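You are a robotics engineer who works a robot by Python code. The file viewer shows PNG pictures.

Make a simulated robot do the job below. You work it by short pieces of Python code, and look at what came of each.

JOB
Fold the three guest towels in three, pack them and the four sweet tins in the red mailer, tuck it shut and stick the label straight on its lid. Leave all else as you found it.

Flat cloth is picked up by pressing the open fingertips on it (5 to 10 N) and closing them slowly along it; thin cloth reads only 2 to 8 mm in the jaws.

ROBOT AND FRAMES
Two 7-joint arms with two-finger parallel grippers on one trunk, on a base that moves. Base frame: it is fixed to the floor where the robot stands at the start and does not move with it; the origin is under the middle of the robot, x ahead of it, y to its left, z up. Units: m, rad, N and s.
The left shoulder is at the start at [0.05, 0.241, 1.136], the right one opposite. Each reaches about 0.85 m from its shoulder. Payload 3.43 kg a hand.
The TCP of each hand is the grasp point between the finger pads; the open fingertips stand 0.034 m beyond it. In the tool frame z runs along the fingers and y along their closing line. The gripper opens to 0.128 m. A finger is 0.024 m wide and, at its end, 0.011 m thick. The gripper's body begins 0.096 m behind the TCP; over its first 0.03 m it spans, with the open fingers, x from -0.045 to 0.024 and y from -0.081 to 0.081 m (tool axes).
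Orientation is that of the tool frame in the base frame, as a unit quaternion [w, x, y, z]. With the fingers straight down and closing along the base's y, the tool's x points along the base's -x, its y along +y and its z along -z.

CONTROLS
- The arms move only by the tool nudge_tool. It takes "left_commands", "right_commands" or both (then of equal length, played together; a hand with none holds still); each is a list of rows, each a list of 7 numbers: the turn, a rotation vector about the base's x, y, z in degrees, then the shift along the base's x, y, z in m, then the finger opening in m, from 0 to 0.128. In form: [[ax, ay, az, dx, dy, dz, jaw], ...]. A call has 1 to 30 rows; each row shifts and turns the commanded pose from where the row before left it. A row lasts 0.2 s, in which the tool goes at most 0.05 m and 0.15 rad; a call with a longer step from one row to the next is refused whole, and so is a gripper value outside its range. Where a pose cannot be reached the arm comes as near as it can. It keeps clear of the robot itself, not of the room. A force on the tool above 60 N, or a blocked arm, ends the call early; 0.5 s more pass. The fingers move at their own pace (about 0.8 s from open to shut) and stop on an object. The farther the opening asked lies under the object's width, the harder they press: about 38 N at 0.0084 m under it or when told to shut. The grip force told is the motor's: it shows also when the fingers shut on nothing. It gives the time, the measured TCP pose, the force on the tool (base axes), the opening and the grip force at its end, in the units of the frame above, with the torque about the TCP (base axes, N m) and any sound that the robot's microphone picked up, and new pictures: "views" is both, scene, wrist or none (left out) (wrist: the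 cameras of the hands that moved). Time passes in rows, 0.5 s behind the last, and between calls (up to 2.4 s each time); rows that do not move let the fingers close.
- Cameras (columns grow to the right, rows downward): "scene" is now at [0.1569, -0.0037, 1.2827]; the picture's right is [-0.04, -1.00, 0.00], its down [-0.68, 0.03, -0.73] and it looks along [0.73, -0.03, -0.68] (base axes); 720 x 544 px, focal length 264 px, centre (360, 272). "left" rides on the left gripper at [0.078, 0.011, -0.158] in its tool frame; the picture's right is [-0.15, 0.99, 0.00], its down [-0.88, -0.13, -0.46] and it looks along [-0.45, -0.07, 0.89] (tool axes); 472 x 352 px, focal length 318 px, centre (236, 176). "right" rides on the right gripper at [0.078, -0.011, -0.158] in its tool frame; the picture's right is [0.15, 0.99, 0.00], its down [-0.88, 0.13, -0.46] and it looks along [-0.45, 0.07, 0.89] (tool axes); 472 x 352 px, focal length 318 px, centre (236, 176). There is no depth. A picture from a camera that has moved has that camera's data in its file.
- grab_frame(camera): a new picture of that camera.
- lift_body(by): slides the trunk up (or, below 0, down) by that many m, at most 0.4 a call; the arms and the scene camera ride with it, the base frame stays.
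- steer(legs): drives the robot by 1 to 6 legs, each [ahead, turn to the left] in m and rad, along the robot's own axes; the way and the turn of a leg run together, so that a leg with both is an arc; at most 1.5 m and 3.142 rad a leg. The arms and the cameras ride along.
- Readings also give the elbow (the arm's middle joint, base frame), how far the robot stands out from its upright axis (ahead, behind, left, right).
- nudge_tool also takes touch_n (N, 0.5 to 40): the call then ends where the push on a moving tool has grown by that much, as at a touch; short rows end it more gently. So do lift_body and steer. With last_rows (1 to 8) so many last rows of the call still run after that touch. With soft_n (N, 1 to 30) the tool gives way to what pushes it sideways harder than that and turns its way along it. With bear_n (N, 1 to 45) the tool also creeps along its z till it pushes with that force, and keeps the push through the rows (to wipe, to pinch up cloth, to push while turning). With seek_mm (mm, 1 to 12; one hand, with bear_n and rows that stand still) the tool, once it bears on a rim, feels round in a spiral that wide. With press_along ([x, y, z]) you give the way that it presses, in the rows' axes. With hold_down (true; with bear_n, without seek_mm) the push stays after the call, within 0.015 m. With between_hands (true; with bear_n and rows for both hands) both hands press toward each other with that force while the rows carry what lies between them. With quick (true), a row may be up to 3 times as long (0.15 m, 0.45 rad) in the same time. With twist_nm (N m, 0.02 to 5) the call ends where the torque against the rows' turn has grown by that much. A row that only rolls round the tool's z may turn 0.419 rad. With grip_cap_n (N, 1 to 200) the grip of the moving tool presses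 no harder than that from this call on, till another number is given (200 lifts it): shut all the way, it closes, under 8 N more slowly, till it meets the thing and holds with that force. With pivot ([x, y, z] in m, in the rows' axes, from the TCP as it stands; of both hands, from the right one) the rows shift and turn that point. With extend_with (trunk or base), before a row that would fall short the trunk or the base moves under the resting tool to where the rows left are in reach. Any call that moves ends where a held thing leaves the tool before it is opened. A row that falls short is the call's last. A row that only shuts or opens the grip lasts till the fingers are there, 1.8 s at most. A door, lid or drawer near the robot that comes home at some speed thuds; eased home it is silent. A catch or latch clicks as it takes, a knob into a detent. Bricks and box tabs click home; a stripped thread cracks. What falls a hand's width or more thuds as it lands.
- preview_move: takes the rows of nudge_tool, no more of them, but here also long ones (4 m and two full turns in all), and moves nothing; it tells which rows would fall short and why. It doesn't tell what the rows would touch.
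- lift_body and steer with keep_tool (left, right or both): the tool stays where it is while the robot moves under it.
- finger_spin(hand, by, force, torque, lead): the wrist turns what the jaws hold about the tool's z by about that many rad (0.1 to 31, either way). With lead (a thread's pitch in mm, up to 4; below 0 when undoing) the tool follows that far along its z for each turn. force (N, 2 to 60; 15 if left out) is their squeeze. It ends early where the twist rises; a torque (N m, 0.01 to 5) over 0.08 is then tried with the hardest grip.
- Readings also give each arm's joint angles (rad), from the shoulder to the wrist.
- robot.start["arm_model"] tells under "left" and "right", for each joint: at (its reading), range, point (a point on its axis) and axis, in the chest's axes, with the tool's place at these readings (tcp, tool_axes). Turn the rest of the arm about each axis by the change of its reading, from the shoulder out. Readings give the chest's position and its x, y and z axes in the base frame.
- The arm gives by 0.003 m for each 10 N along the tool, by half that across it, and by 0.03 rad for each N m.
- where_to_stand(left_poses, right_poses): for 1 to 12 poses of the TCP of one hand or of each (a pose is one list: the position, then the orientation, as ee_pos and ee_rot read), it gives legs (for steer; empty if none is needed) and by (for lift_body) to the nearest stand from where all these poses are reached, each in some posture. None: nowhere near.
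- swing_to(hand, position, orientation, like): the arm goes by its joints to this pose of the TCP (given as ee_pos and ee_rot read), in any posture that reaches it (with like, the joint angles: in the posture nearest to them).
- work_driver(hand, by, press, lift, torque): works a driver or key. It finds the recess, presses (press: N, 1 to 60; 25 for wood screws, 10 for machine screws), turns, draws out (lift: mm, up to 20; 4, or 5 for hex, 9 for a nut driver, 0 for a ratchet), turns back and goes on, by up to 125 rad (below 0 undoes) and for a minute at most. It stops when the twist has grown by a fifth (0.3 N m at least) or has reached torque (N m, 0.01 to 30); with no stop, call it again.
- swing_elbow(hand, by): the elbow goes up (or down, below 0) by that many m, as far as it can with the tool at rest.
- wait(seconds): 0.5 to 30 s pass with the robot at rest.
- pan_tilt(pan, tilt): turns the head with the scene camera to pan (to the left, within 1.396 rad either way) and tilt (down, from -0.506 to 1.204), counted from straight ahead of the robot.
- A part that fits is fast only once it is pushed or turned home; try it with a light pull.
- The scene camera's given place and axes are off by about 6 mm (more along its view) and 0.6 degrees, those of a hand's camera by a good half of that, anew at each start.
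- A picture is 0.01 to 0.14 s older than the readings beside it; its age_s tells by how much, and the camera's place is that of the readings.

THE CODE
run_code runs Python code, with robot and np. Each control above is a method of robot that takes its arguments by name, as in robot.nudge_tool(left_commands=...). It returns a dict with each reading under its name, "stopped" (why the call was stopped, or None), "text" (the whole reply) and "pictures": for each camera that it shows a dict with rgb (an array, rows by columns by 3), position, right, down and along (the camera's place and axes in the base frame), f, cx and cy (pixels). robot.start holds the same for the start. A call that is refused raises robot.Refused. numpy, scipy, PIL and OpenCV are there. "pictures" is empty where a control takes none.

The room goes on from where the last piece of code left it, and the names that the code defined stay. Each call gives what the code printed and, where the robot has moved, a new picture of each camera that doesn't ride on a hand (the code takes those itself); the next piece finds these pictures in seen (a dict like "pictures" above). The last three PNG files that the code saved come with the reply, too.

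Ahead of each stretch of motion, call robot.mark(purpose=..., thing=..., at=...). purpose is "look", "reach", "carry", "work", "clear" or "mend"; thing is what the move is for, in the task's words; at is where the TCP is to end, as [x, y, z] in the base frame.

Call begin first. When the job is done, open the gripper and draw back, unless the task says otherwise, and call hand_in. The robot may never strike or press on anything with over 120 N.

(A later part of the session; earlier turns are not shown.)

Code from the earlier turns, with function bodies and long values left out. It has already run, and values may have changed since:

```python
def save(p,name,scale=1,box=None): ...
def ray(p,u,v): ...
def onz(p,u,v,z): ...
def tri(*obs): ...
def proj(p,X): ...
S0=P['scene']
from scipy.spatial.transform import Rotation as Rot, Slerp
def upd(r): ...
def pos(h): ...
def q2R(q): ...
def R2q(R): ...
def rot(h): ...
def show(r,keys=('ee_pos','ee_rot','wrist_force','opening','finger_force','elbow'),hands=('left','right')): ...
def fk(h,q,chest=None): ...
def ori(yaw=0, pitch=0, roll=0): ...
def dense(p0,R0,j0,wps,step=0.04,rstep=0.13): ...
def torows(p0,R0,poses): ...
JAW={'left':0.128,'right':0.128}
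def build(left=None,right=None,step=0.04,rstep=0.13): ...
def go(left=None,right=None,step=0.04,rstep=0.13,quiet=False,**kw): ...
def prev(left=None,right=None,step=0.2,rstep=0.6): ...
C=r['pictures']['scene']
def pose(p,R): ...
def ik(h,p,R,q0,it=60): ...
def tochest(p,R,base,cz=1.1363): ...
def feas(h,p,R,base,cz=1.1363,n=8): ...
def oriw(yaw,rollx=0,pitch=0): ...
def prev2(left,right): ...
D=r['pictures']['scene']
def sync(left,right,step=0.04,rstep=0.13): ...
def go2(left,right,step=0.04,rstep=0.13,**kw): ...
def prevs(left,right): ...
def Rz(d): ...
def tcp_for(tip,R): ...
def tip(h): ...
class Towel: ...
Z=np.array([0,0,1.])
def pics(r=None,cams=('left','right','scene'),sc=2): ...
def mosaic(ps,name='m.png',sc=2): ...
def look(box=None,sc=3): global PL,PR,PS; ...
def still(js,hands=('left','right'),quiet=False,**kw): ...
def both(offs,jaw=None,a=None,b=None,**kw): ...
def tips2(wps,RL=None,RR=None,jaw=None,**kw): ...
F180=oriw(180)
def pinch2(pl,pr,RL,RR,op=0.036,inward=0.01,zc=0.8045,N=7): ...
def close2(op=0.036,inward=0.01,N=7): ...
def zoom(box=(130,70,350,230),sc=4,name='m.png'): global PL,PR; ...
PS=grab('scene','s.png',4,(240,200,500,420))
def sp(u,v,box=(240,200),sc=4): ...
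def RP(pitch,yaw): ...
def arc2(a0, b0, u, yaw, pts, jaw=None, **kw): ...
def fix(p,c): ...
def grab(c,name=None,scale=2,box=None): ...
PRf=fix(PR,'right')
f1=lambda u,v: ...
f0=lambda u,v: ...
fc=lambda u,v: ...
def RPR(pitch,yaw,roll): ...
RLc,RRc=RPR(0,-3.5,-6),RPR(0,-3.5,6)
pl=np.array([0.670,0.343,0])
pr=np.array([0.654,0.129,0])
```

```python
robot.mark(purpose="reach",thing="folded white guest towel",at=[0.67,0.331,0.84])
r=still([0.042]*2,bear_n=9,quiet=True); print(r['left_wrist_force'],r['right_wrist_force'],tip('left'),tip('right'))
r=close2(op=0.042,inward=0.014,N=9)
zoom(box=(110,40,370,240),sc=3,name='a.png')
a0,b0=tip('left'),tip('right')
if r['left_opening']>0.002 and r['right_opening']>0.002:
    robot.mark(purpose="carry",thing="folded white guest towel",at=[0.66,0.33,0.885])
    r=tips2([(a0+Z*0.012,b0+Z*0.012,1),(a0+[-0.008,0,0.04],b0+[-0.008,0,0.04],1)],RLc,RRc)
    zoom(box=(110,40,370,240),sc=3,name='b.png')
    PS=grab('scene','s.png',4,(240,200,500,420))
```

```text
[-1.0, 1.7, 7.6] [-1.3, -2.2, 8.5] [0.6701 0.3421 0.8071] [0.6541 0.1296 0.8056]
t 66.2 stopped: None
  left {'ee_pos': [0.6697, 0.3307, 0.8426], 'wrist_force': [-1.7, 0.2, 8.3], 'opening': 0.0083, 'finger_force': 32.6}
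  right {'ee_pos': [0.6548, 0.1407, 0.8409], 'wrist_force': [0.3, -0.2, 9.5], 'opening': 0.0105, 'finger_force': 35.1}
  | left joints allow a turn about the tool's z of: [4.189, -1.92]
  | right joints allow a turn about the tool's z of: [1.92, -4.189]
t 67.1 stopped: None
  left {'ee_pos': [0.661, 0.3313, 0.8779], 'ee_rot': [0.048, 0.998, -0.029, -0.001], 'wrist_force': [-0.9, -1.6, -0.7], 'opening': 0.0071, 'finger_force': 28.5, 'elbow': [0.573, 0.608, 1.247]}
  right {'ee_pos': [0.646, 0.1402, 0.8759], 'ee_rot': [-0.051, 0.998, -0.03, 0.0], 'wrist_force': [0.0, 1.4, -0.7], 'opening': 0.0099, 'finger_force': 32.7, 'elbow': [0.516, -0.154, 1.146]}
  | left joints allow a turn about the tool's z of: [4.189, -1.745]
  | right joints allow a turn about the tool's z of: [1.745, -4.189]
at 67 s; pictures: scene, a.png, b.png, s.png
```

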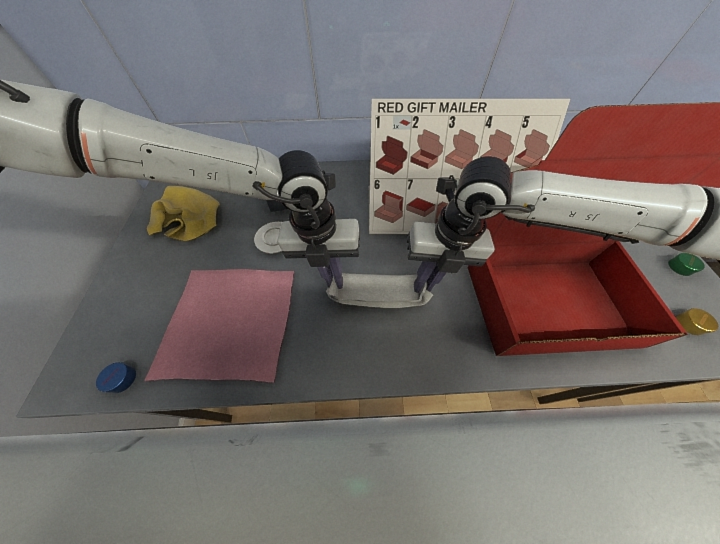

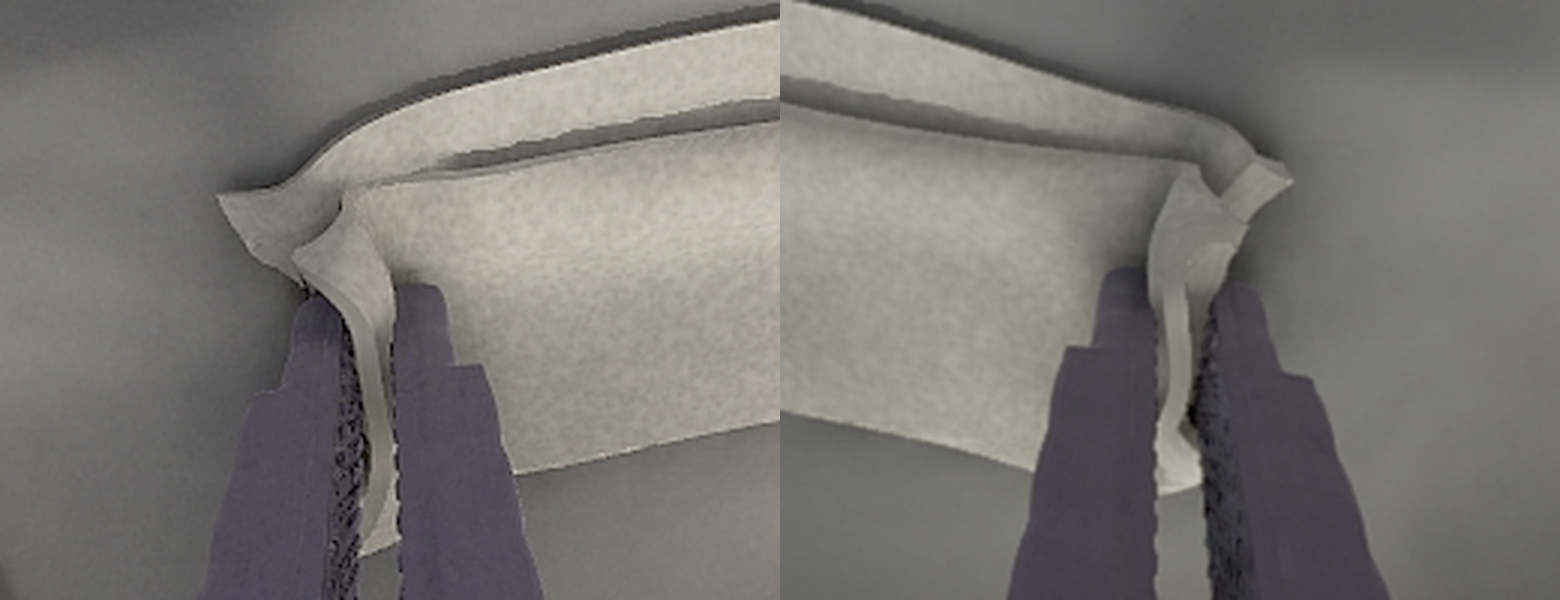

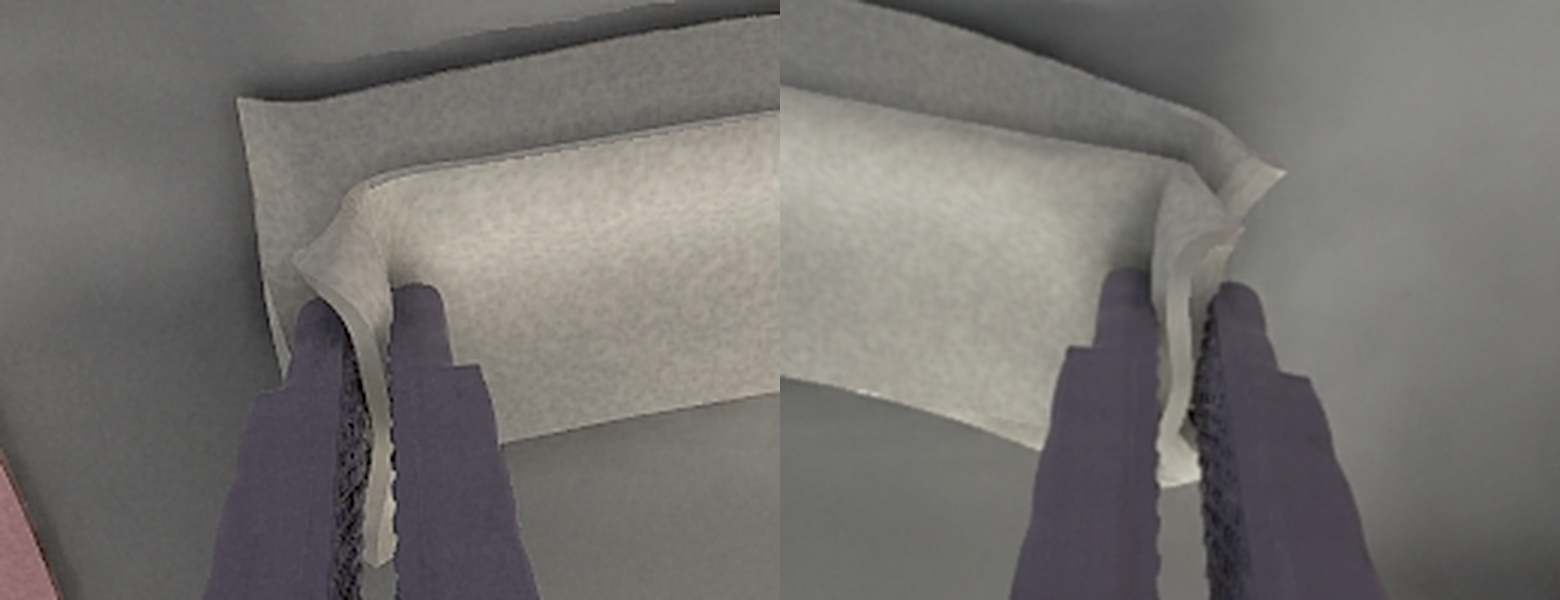

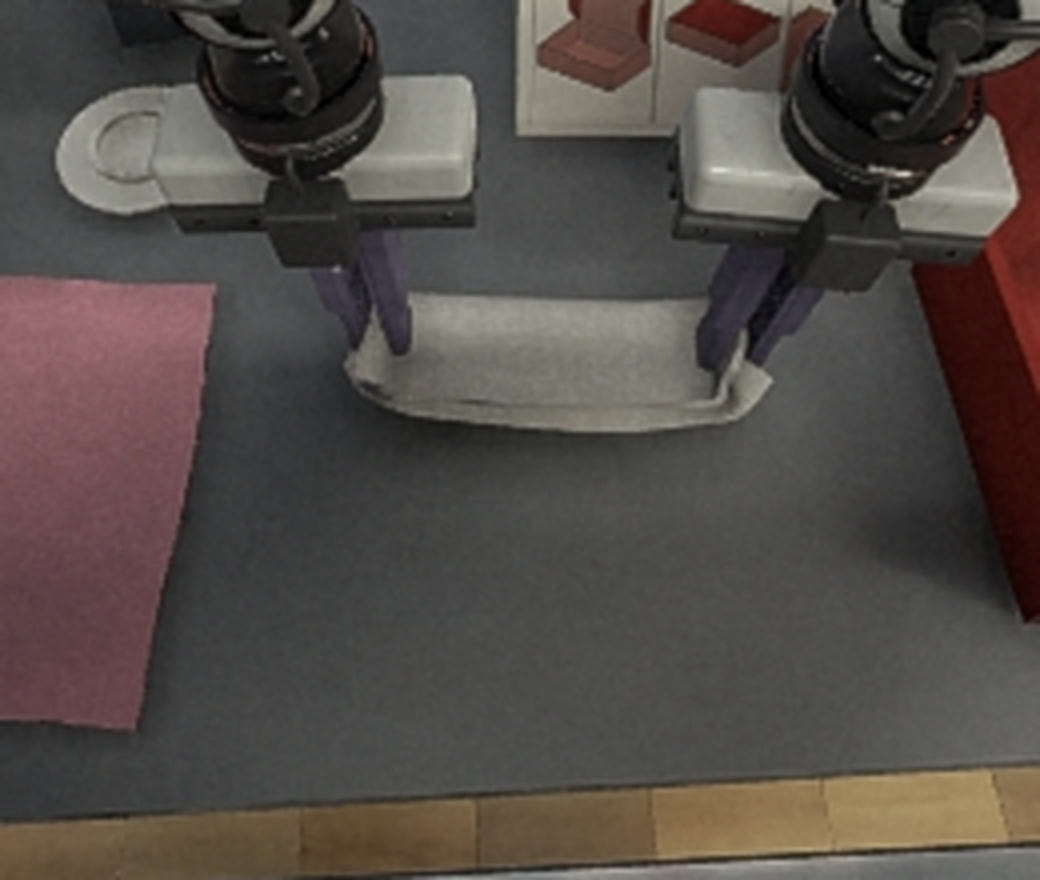

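```python
robot.mark(purpose="mend",thing="folded white guest towel",at=[0.67,0.345,0.86])
r=tips2([(a0+[-0.002,0.002,0.014],b0+[-0.002,0,0.014],1),(a0+[0,0.003,0.004],b0+[0,0,0.003],1)],RLc,RRc,quiet=True)
RL2=RPR(0,-3.5,-10)
r=go(left=[(tcp_for(a0+[0,0.006,0.012],RLc),RLc,0.04,2),(tcp_for([0.669,0.341,0.832],RL2),RL2,0.056,2)])
zoom(box=(110,40,370,240),sc=3,name='b.png')
PS=grab('scene','s.png',4,(240,200,500,420))
```

```text
t 69.2 stopped: None
  left {'ee_pos': [0.6699, 0.3468, 0.8647], 'ee_rot': [0.083, 0.996, -0.031, -0.001], 'wrist_force': [-1.0, -0.9, -1.1], 'opening': 0.0564, 'finger_force': 0.0, 'elbow': [0.566, 0.633, 1.233]}
  | left joints allow a turn about the tool's z of: [4.014, -1.92]
at 69 s; pictures: scene, b.png, s.png
```

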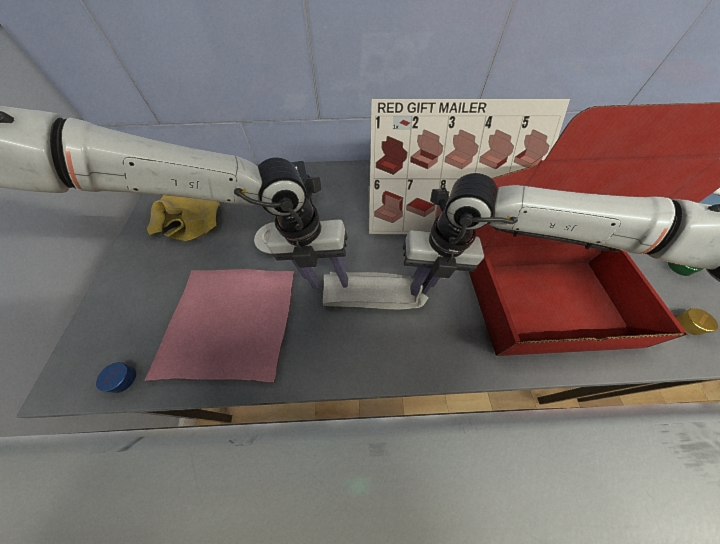

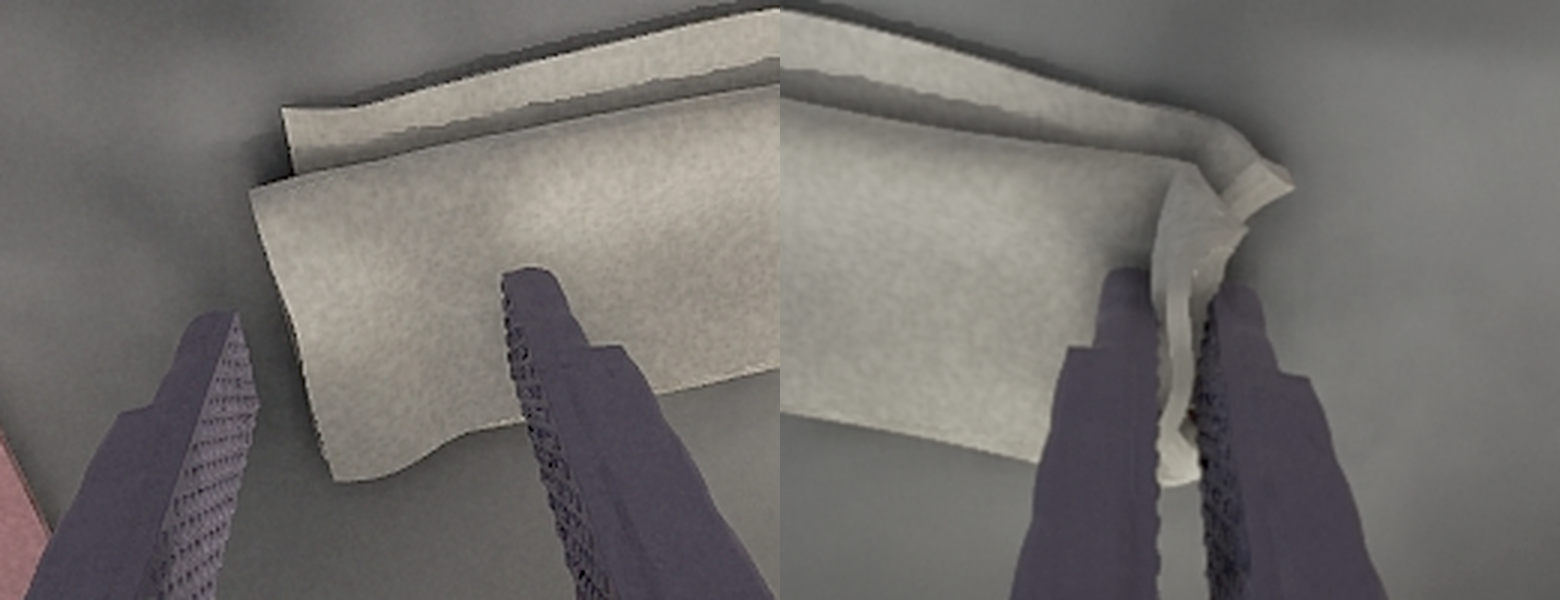

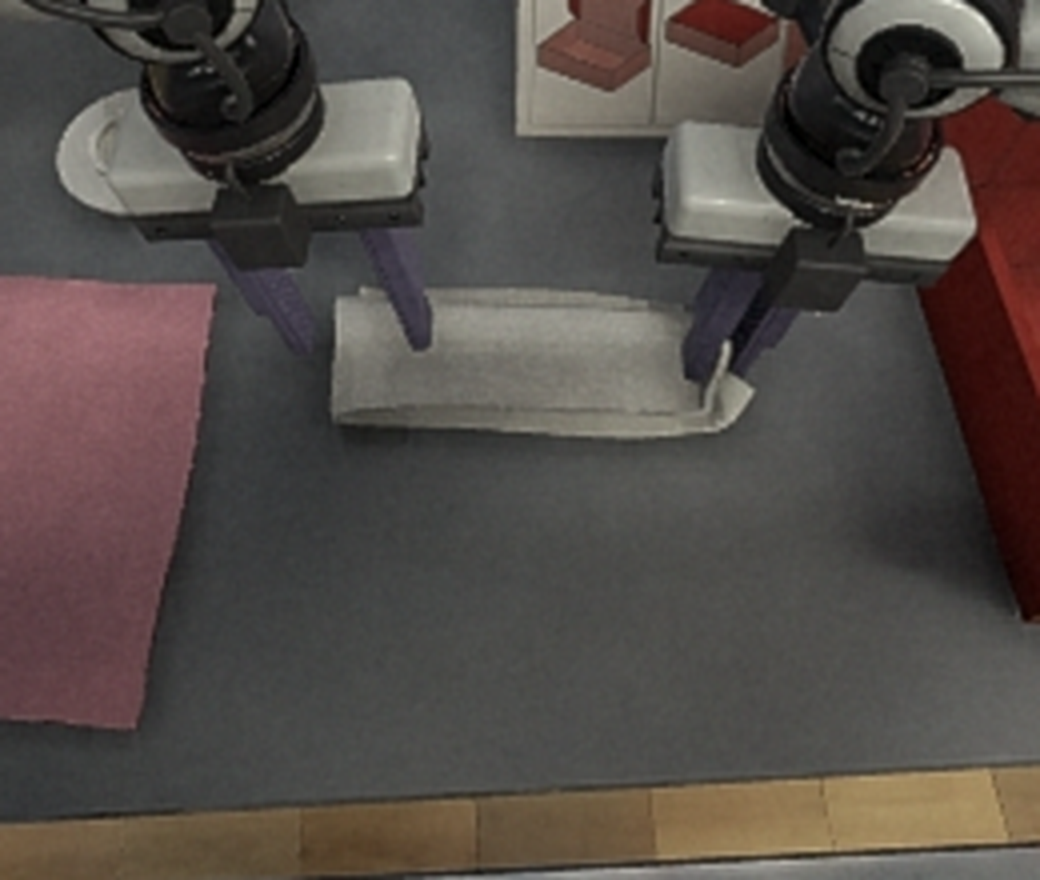

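```python
RL3=RPR(0,-3.5,-12)
robot.mark(purpose="mend",thing="folded white guest towel",at=[0.669,0.325,0.84])
r=go(left=[(tcp_for([0.668,0.3365,0.819],RL3),RL3,0.056,1),(tcp_for([0.668,0.3365,0.8115],RL3),RL3,0.056,1)],quiet=True)
r=still([0.056]*4,hands=('left',),bear_n=7); print(tip('left'))
zoom(box=(110,40,370,240),sc=3,name='a.png')
```

```text
t 70.8 stopped: None
  left {'ee_pos': [0.6684, 0.343, 0.8418], 'wrist_force': [-1.1, 3.1, 6.4], 'opening': 0.0566, 'finger_force': 0.4}
  | left joints allow a turn about the tool's z of: [4.014, -1.92]
[0.6678 0.336  0.8085]
at 71 s; pictures: scene, a.png
```

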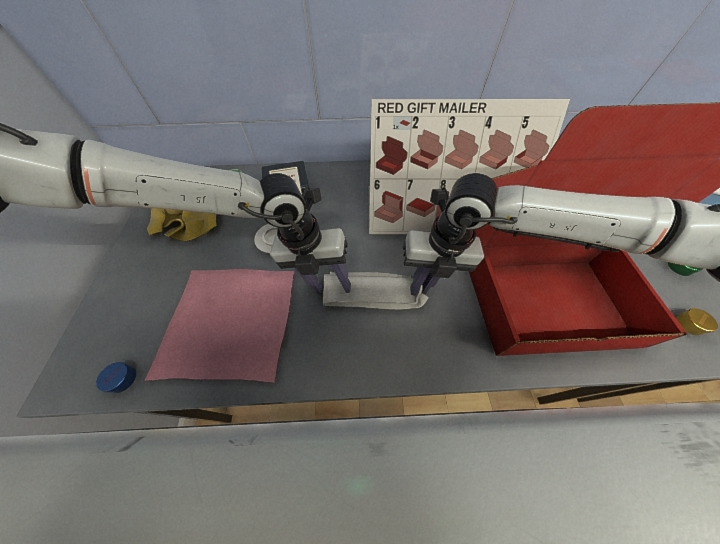

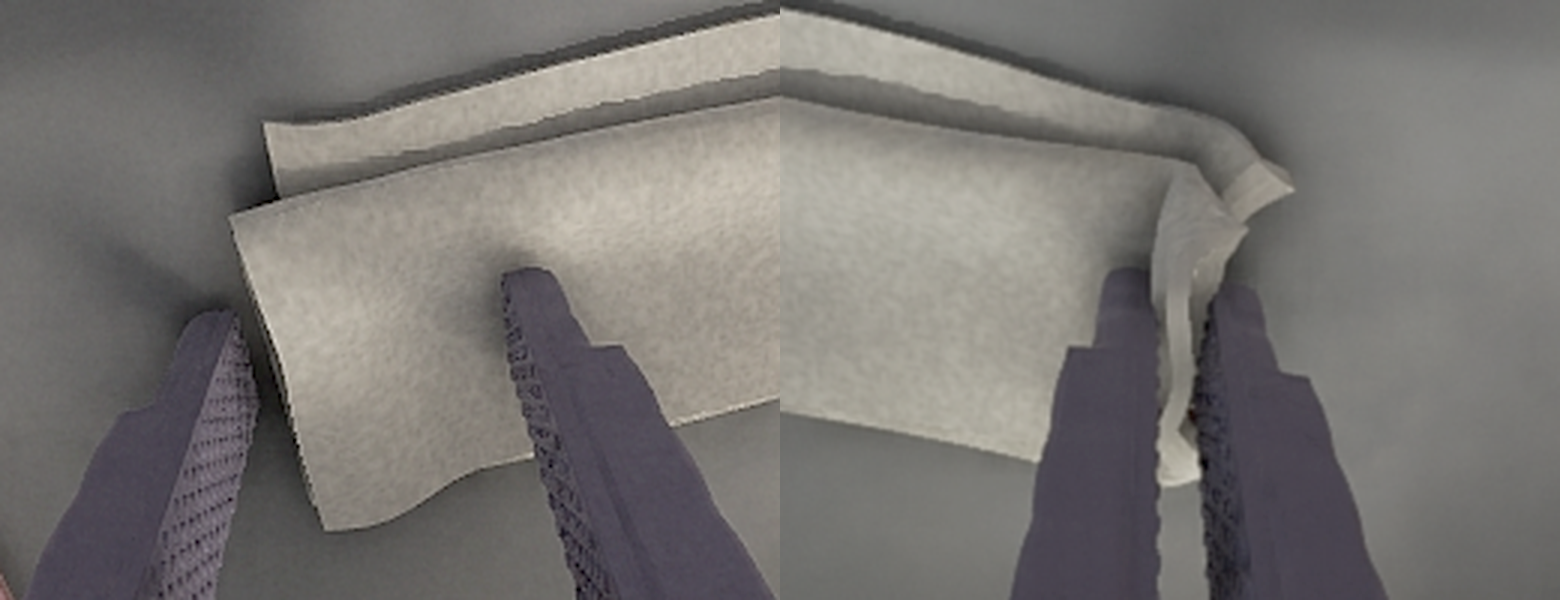

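```python
def scoop(hands,op,roll,inward,N=8,vdir=None):
    js=list(np.arange(op-0.004,0.0119,-0.004))+[0.0]
    n=len(js); a={}
    dz=-(op-0.010)/2*np.sin(np.radians(roll))
    for h in hands:
        y=rot(h).as_matrix()[:,2].copy(); y[2]=0; y/=np.linalg.norm(y)
        d=y*inward/n+Z*dz/n
        rows=[[0,0,0,*[float(x) for x in (d*(0.05 if i==0 else 1))],float(j)] for i,j in enumerate(js)]+[[0,0,0,*[float(x) for x in d],0.0]]+[[0,0,0,0,0,0,0.0]]*2
        a[h+'_commands']=rows; JAW[h]=0.0
    r=upd(robot.nudge_tool(**a,bear_n=N)); show(r,keys=('ee_pos','wrist_force','opening','finger_force'),hands=hands)
    return r
r=scoop(('left',),0.056,12,0.018)
print(tip('left'))
zoom(box=(110,40,370,240),sc=3,name='a.png')
a0,b0=tip('left'),tip('right')
robot.mark(purpose="carry",thing="folded white guest towel",at=[0.66,0.325,0.885])
r=tips2([(a0+Z*0.014,b0+Z*0.01,1),(a0+[-0.008,0,0.042],b0+[-0.008,0,0.038],1)],RL3,RRc)
zoom(box=(110,40,370,240),sc=3,name='b.png')
PS=grab('scene','s.png',4,(240,200,500,420))
```

```text
t 74.3 stopped: None
  left {'ee_pos': [0.6675, 0.3254, 0.8402], 'wrist_force': [-0.1, 2.7, 7.1], 'opening': 0.0102, 'finger_force': 35.3}
  | left joints allow a turn about the tool's z of: [4.014, -1.92]
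[0.6672 0.318  0.807 ]
t 75.1 stopped: None
  left {'ee_pos': [0.6594, 0.3249, 0.879], 'ee_rot': [0.102, 0.994, -0.031, -0.007], 'wrist_force': [-0.8, -0.5, -1.5], 'opening': 0.0099, 'finger_force': 34.3, 'elbow': [0.568, 0.629, 1.234]}
  right {'ee_pos': [0.6474, 0.1411, 0.8815], 'ee_rot': [-0.051, 0.998, -0.03, 0.0], 'wrist_force': [-0.3, 0.6, 0.1], 'opening': 0.0099, 'finger_force': 32.7, 'elbow': [0.517, -0.153, 1.147]}
  | left joints allow a turn about the tool's z of: [4.189, -2.094]
  | right joints allow a turn about the tool's z of: [1.745, -4.189]
at 75 s; pictures: scene, a.png, b.png, s.png
```

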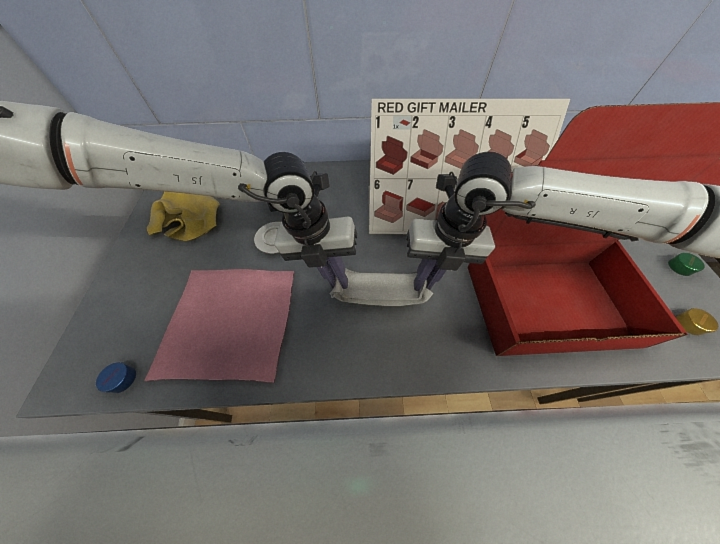

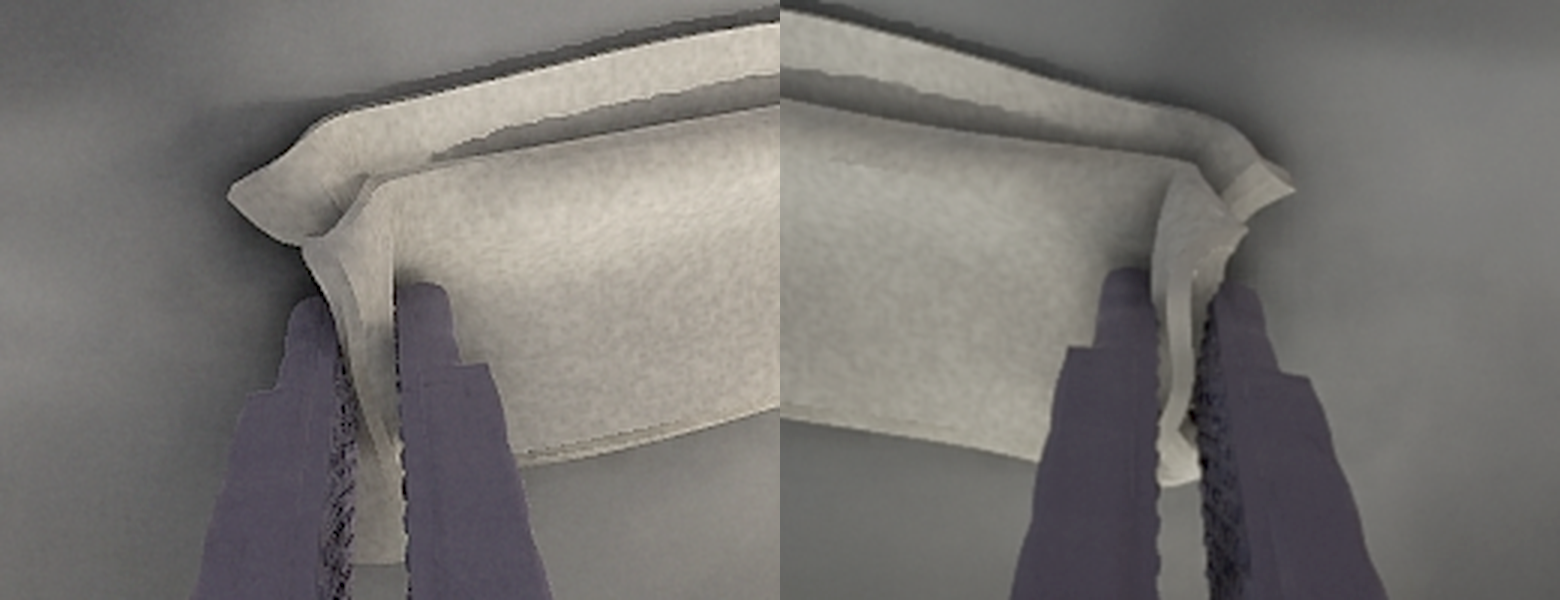

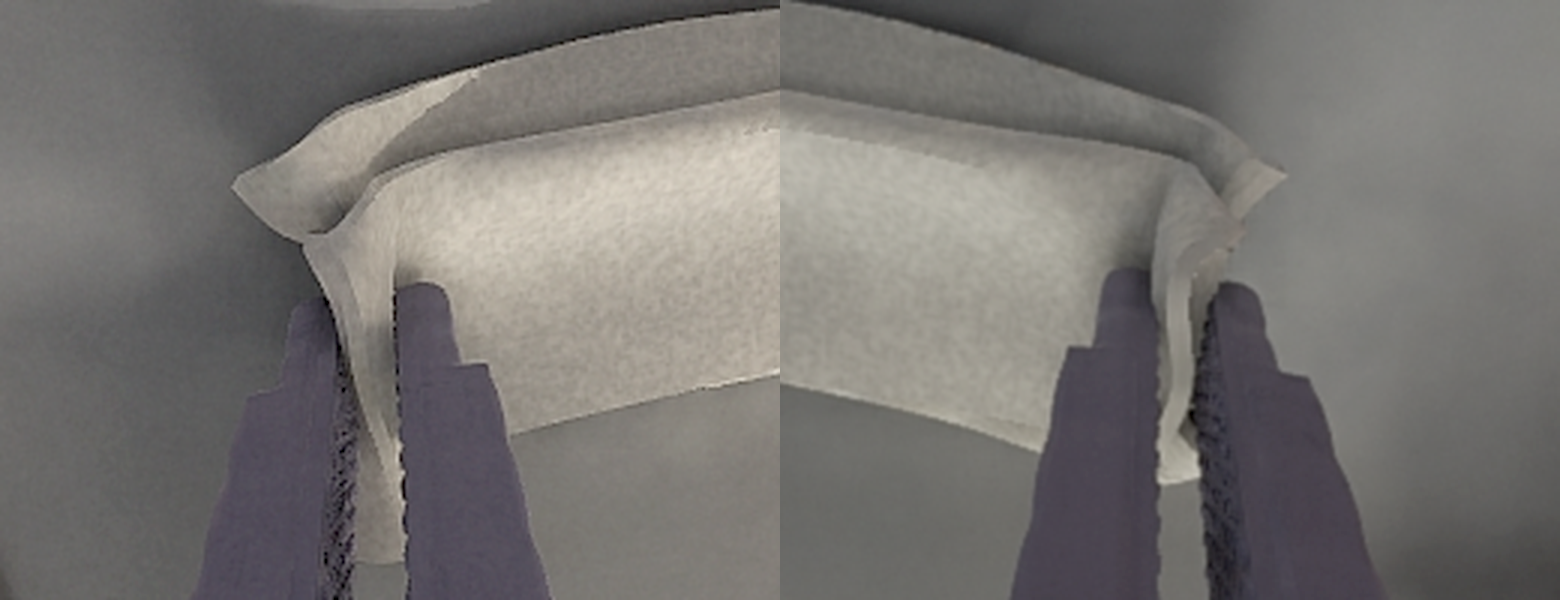

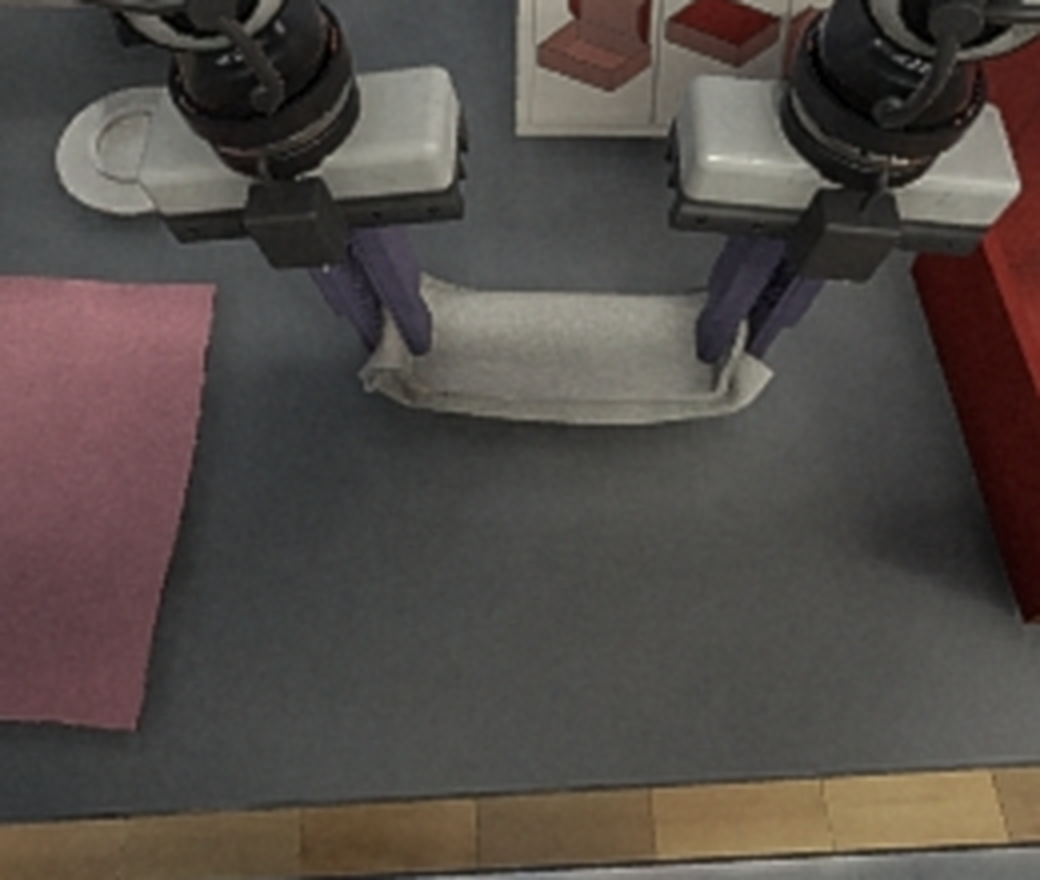

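```python
def pair(mid,yaw,sep,rollL,rollR,pitch=0,jaw=None,n=None):
    v=Rz(yaw).apply([0,1,0]); RL=RPR(pitch,yaw,rollL);RR=RPR(pitch,yaw,rollR)
    return (tcp_for(np.array(mid)+v*sep/2,RL),RL,jaw,n),(tcp_for(np.array(mid)-v*sep/2,RR),RR,jaw,n)
def gopair(ps,**kw): return go2([p[0] for p in ps],[p[1] for p in ps],**kw)
def sepnow(): return float(np.linalg.norm(tip('left')-tip('right')))
SEP=sepnow(); print(SEP)
robot.mark(purpose="carry",thing="folded white guest towel",at=[0.578,-0.064,0.85])
r=gopair([pair([0.63,0.22,0.90],-3,SEP,-9,5),pair([0.59,0.19,0.945],3,SEP,-6,4)],step=0.035)
r=upd(robot.steer(legs=[[0,-0.57]])); show(r); print(r['robot x, y, heading'])
save(r['pictures']['scene'],'s.png',2)
```

```text
0.17382661728723378
t 76.6 stopped: None
  left {'ee_pos': [0.585, 0.2802, 0.9788], 'ee_rot': [0.052, 0.998, 0.022, 0.004], 'wrist_force': [-0.7, -1.0, -2.2], 'opening': 0.0097, 'finger_force': 33.5, 'elbow': [0.563, 0.588, 1.314]}
  right {'ee_pos': [0.5946, 0.1009, 0.9796], 'ee_rot': [-0.038, 0.999, 0.025, 0.003], 'wrist_force': [0.6, 0.6, -0.6], 'opening': 0.0097, 'finger_force': 32.4, 'elbow': [0.483, -0.196, 1.196]}
  | left joints allow a turn about the tool's z of: [4.538, -2.094]
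  | right joints allow a turn about the tool's z of: [1.745, -4.189]
t 78.7 stopped: None
  left {'ee_pos': [0.5293, 0.0921, 0.9786], 'ee_rot': [0.052, 0.966, -0.252, -0.012], 'wrist_force': [-2.0, 0.5, -0.7], 'opening': 0.0095, 'finger_force': 32.9, 'elbow': [0.675, 0.364, 1.313]}
  right {'ee_pos': [0.4415, -0.0649, 0.9796], 'ee_rot': [-0.032, 0.967, -0.252, 0.011], 'wrist_force': [0.8, 0.9, 0.4], 'opening': 0.0092, 'finger_force': 30.3, 'elbow': [0.191, -0.257, 1.196]}
[0.2287, 0.2814, -0.537]
at 79 s; pictures: scene, s.png
```

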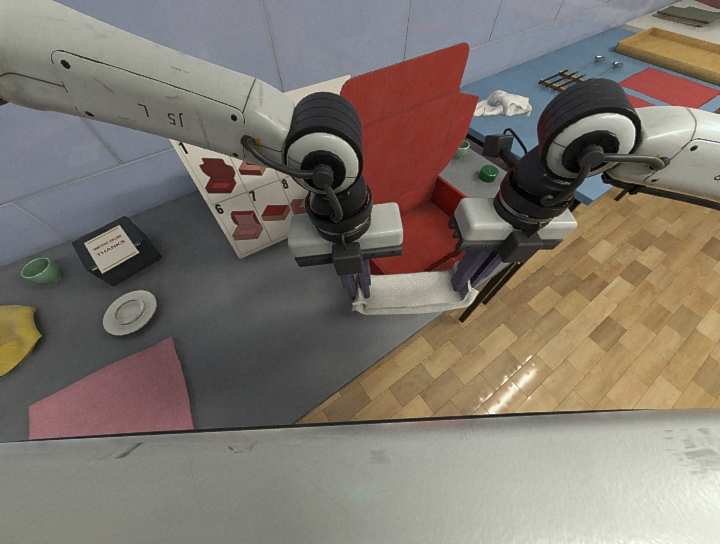

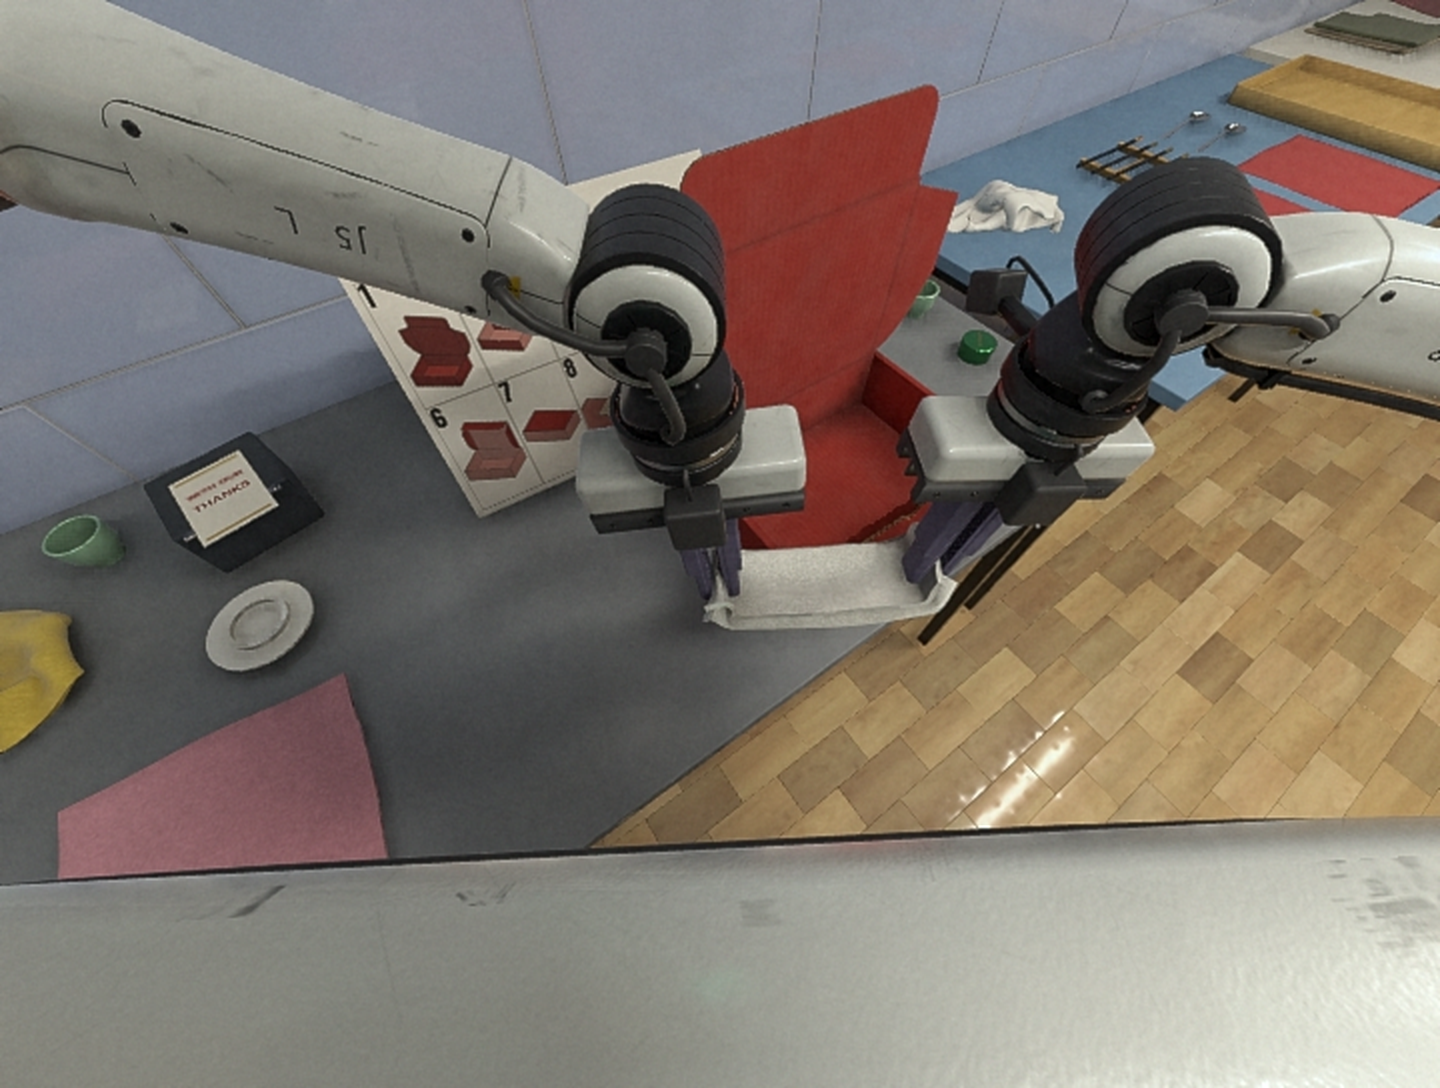

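```python
ps=[pair([0.525,-0.06,0.945],-16,SEP,-5,4),pair([0.565,-0.13,0.94],-3,SEP,-3,3),pair([0.578,-0.153,0.92],0.7,SEP,-3,3)]
prevs([p[0] for p in ps]+[pair([0.578,-0.153,0.815],0.7,SEP,-3,3)[0]],[p[1] for p in ps]+[pair([0.578,-0.153,0.815],0.7,SEP,-3,3)[1]])
r=gopair(ps,step=0.035)
look((280,130,540,350),4)
```

```text
every row is in reach
t 80.9 stopped: None
  left {'ee_pos': [0.5763, -0.0651, 0.9544], 'ee_rot': [0.024, 1.0, 0.004, 0.0], 'wrist_force': [-1.1, -0.7, 0.1], 'opening': 0.0094, 'finger_force': 32.9, 'elbow': [0.605, 0.238, 1.26]}
  right {'ee_pos': [0.5782, -0.2417, 0.9539], 'ee_rot': [-0.026, 1.0, 0.003, 0.0], 'wrist_force': [0.4, 1.4, 0.7], 'opening': 0.0092, 'finger_force': 29.9, 'elbow': [0.278, -0.231, 1.188]}
  | left joints allow a turn about the tool's z of: [4.712, -1.222]
  | right joints allow a turn about the tool's z of: [2.967, -2.967]
at 81 s; pictures: scene, l.png, r.png, s.png
```

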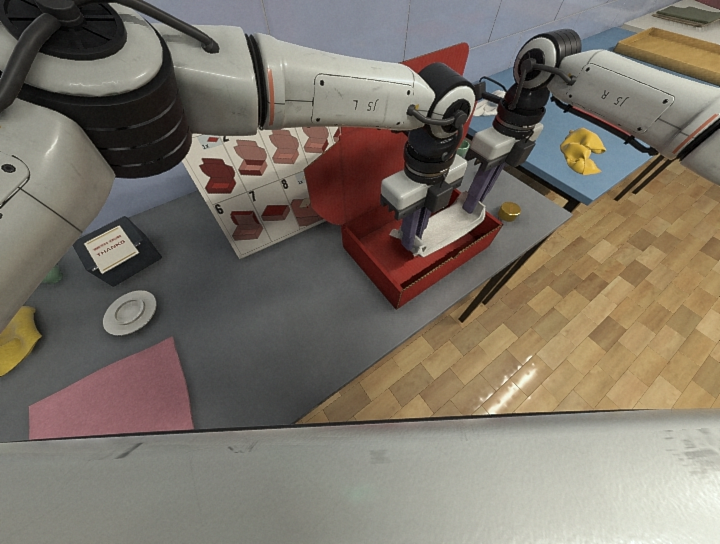

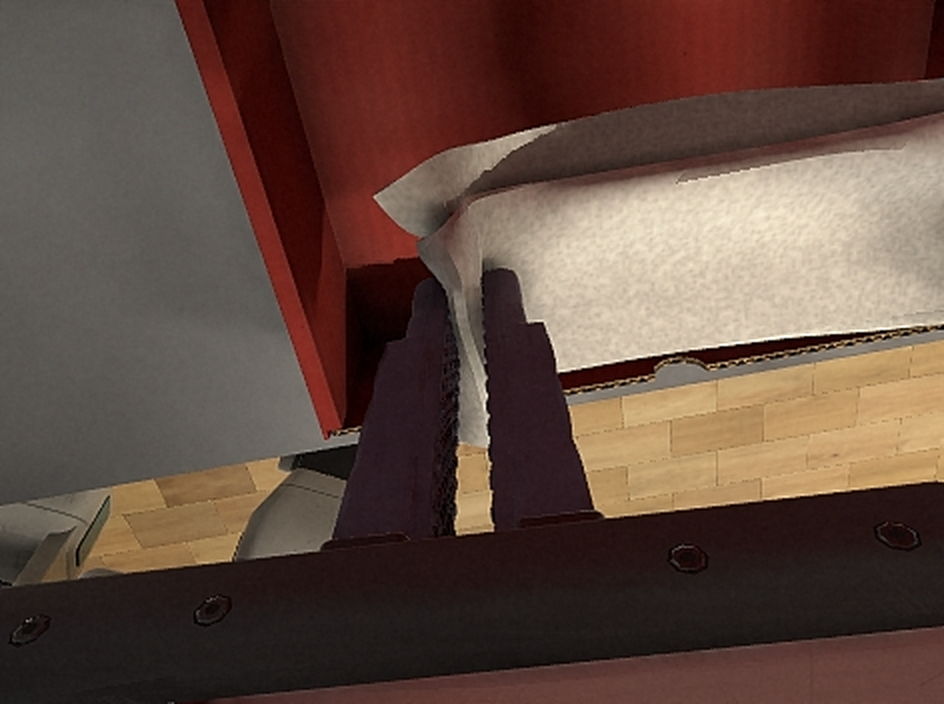

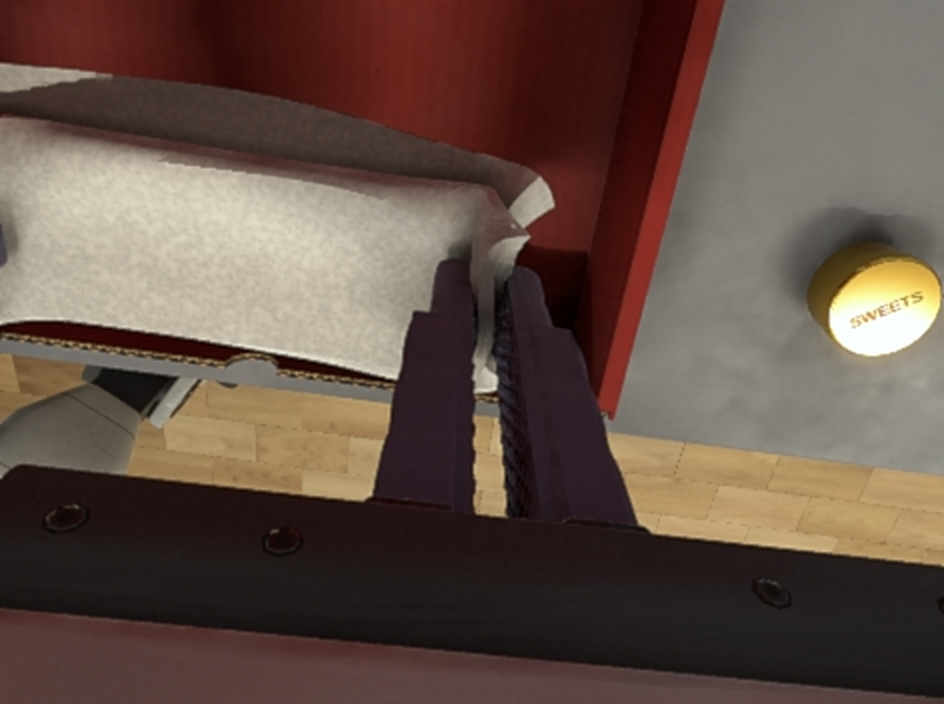

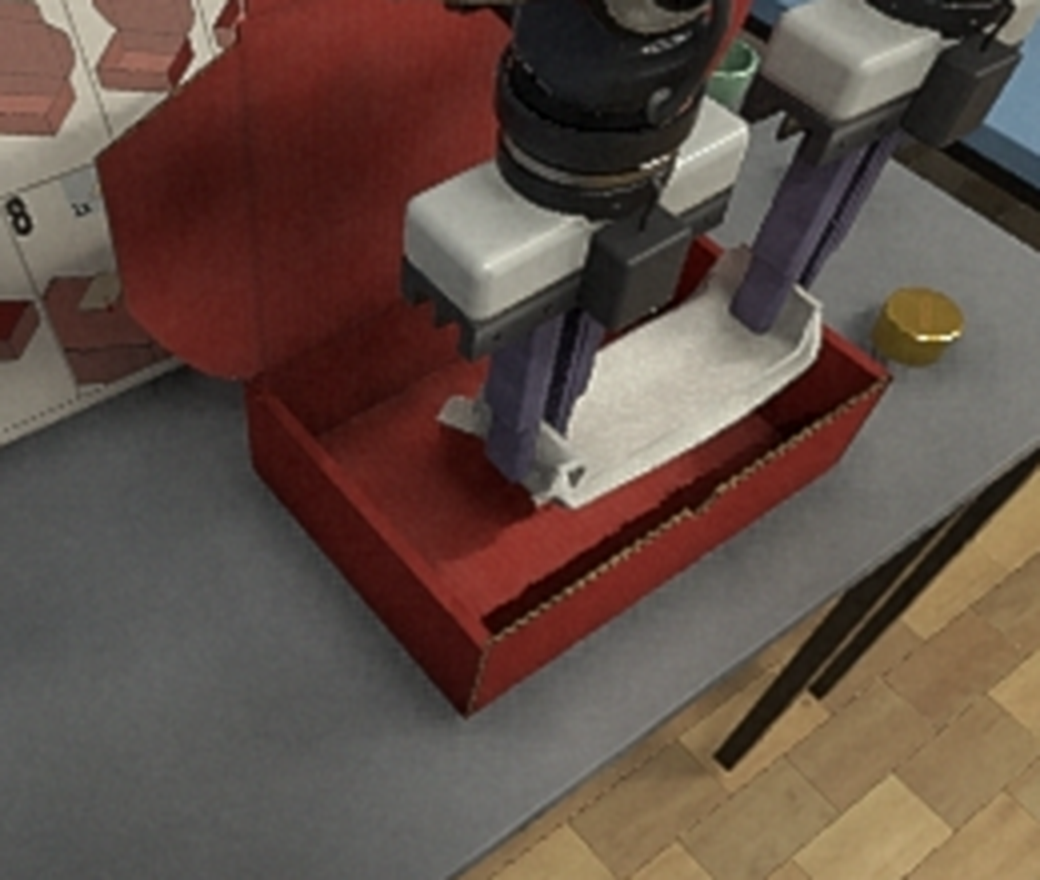

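```python
print('NL',onz(PL,162.5,219,0.886),'inner L',onz(PL,101,0,0.886),'notch',onz(PL,341,180,0.879))
print('NR',onz(PR,307,209,0.886),'inner R',onz(PR,349,0,0.886),'notch',onz(PR,127,178,0.879))
print('notch tri',tri((PL,341,179.5),(PR,127,177.5)))
print('gold',tri((PR,442.5,154),(PS,*sp(927,312,(280,130)))))
BL1,BR1,BS1=PL,PR,PS
r=gopair([pair([0.578,-0.153,0.85],0.7,SEP,-3,3),pair([0.578,-0.153,0.816],0.7,SEP,-3,3,n=2)],step=0.035)
look((280,130,540,350),4)
```

```text
NL [0.5097 0.0036 0.886 ] inner L [0.6739 0.0017 0.886 ] notch [ 0.5183 -0.1511  0.879 ]
NR [ 0.5199 -0.3036  0.886 ] inner R [ 0.6729 -0.291   0.886 ] notch [ 0.5178 -0.1496  0.879 ]
notch tri (array([ 0.5197, -0.1504,  0.881 ]), [0.0002, 0.0002])
gold (array([ 0.5664, -0.4317,  0.8296]), [0.0033, 0.0033])
t 82.4 stopped: None
  left {'ee_pos': [0.5764, -0.0642, 0.8497], 'ee_rot': [0.024, 1.0, 0.004, 0.001], 'wrist_force': [-0.1, -0.7, 1.7], 'opening': 0.0094, 'finger_force': 32.5, 'elbow': [0.596, 0.226, 1.197]}
  right {'ee_pos': [0.5795, -0.242, 0.8505], 'ee_rot': [-0.027, 1.0, 0.007, 0.002], 'wrist_force': [-0.5, 0.4, 1.2], 'opening': 0.0092, 'finger_force': 30.1, 'elbow': [0.286, -0.219, 1.142]}
  | left joints allow a turn about the tool's z of: [4.712, -1.222]
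  | right joints allow a turn about the tool's z of: [3.142, -2.793]
at 82 s; pictures: scene, l.png, r.png, s.png
```

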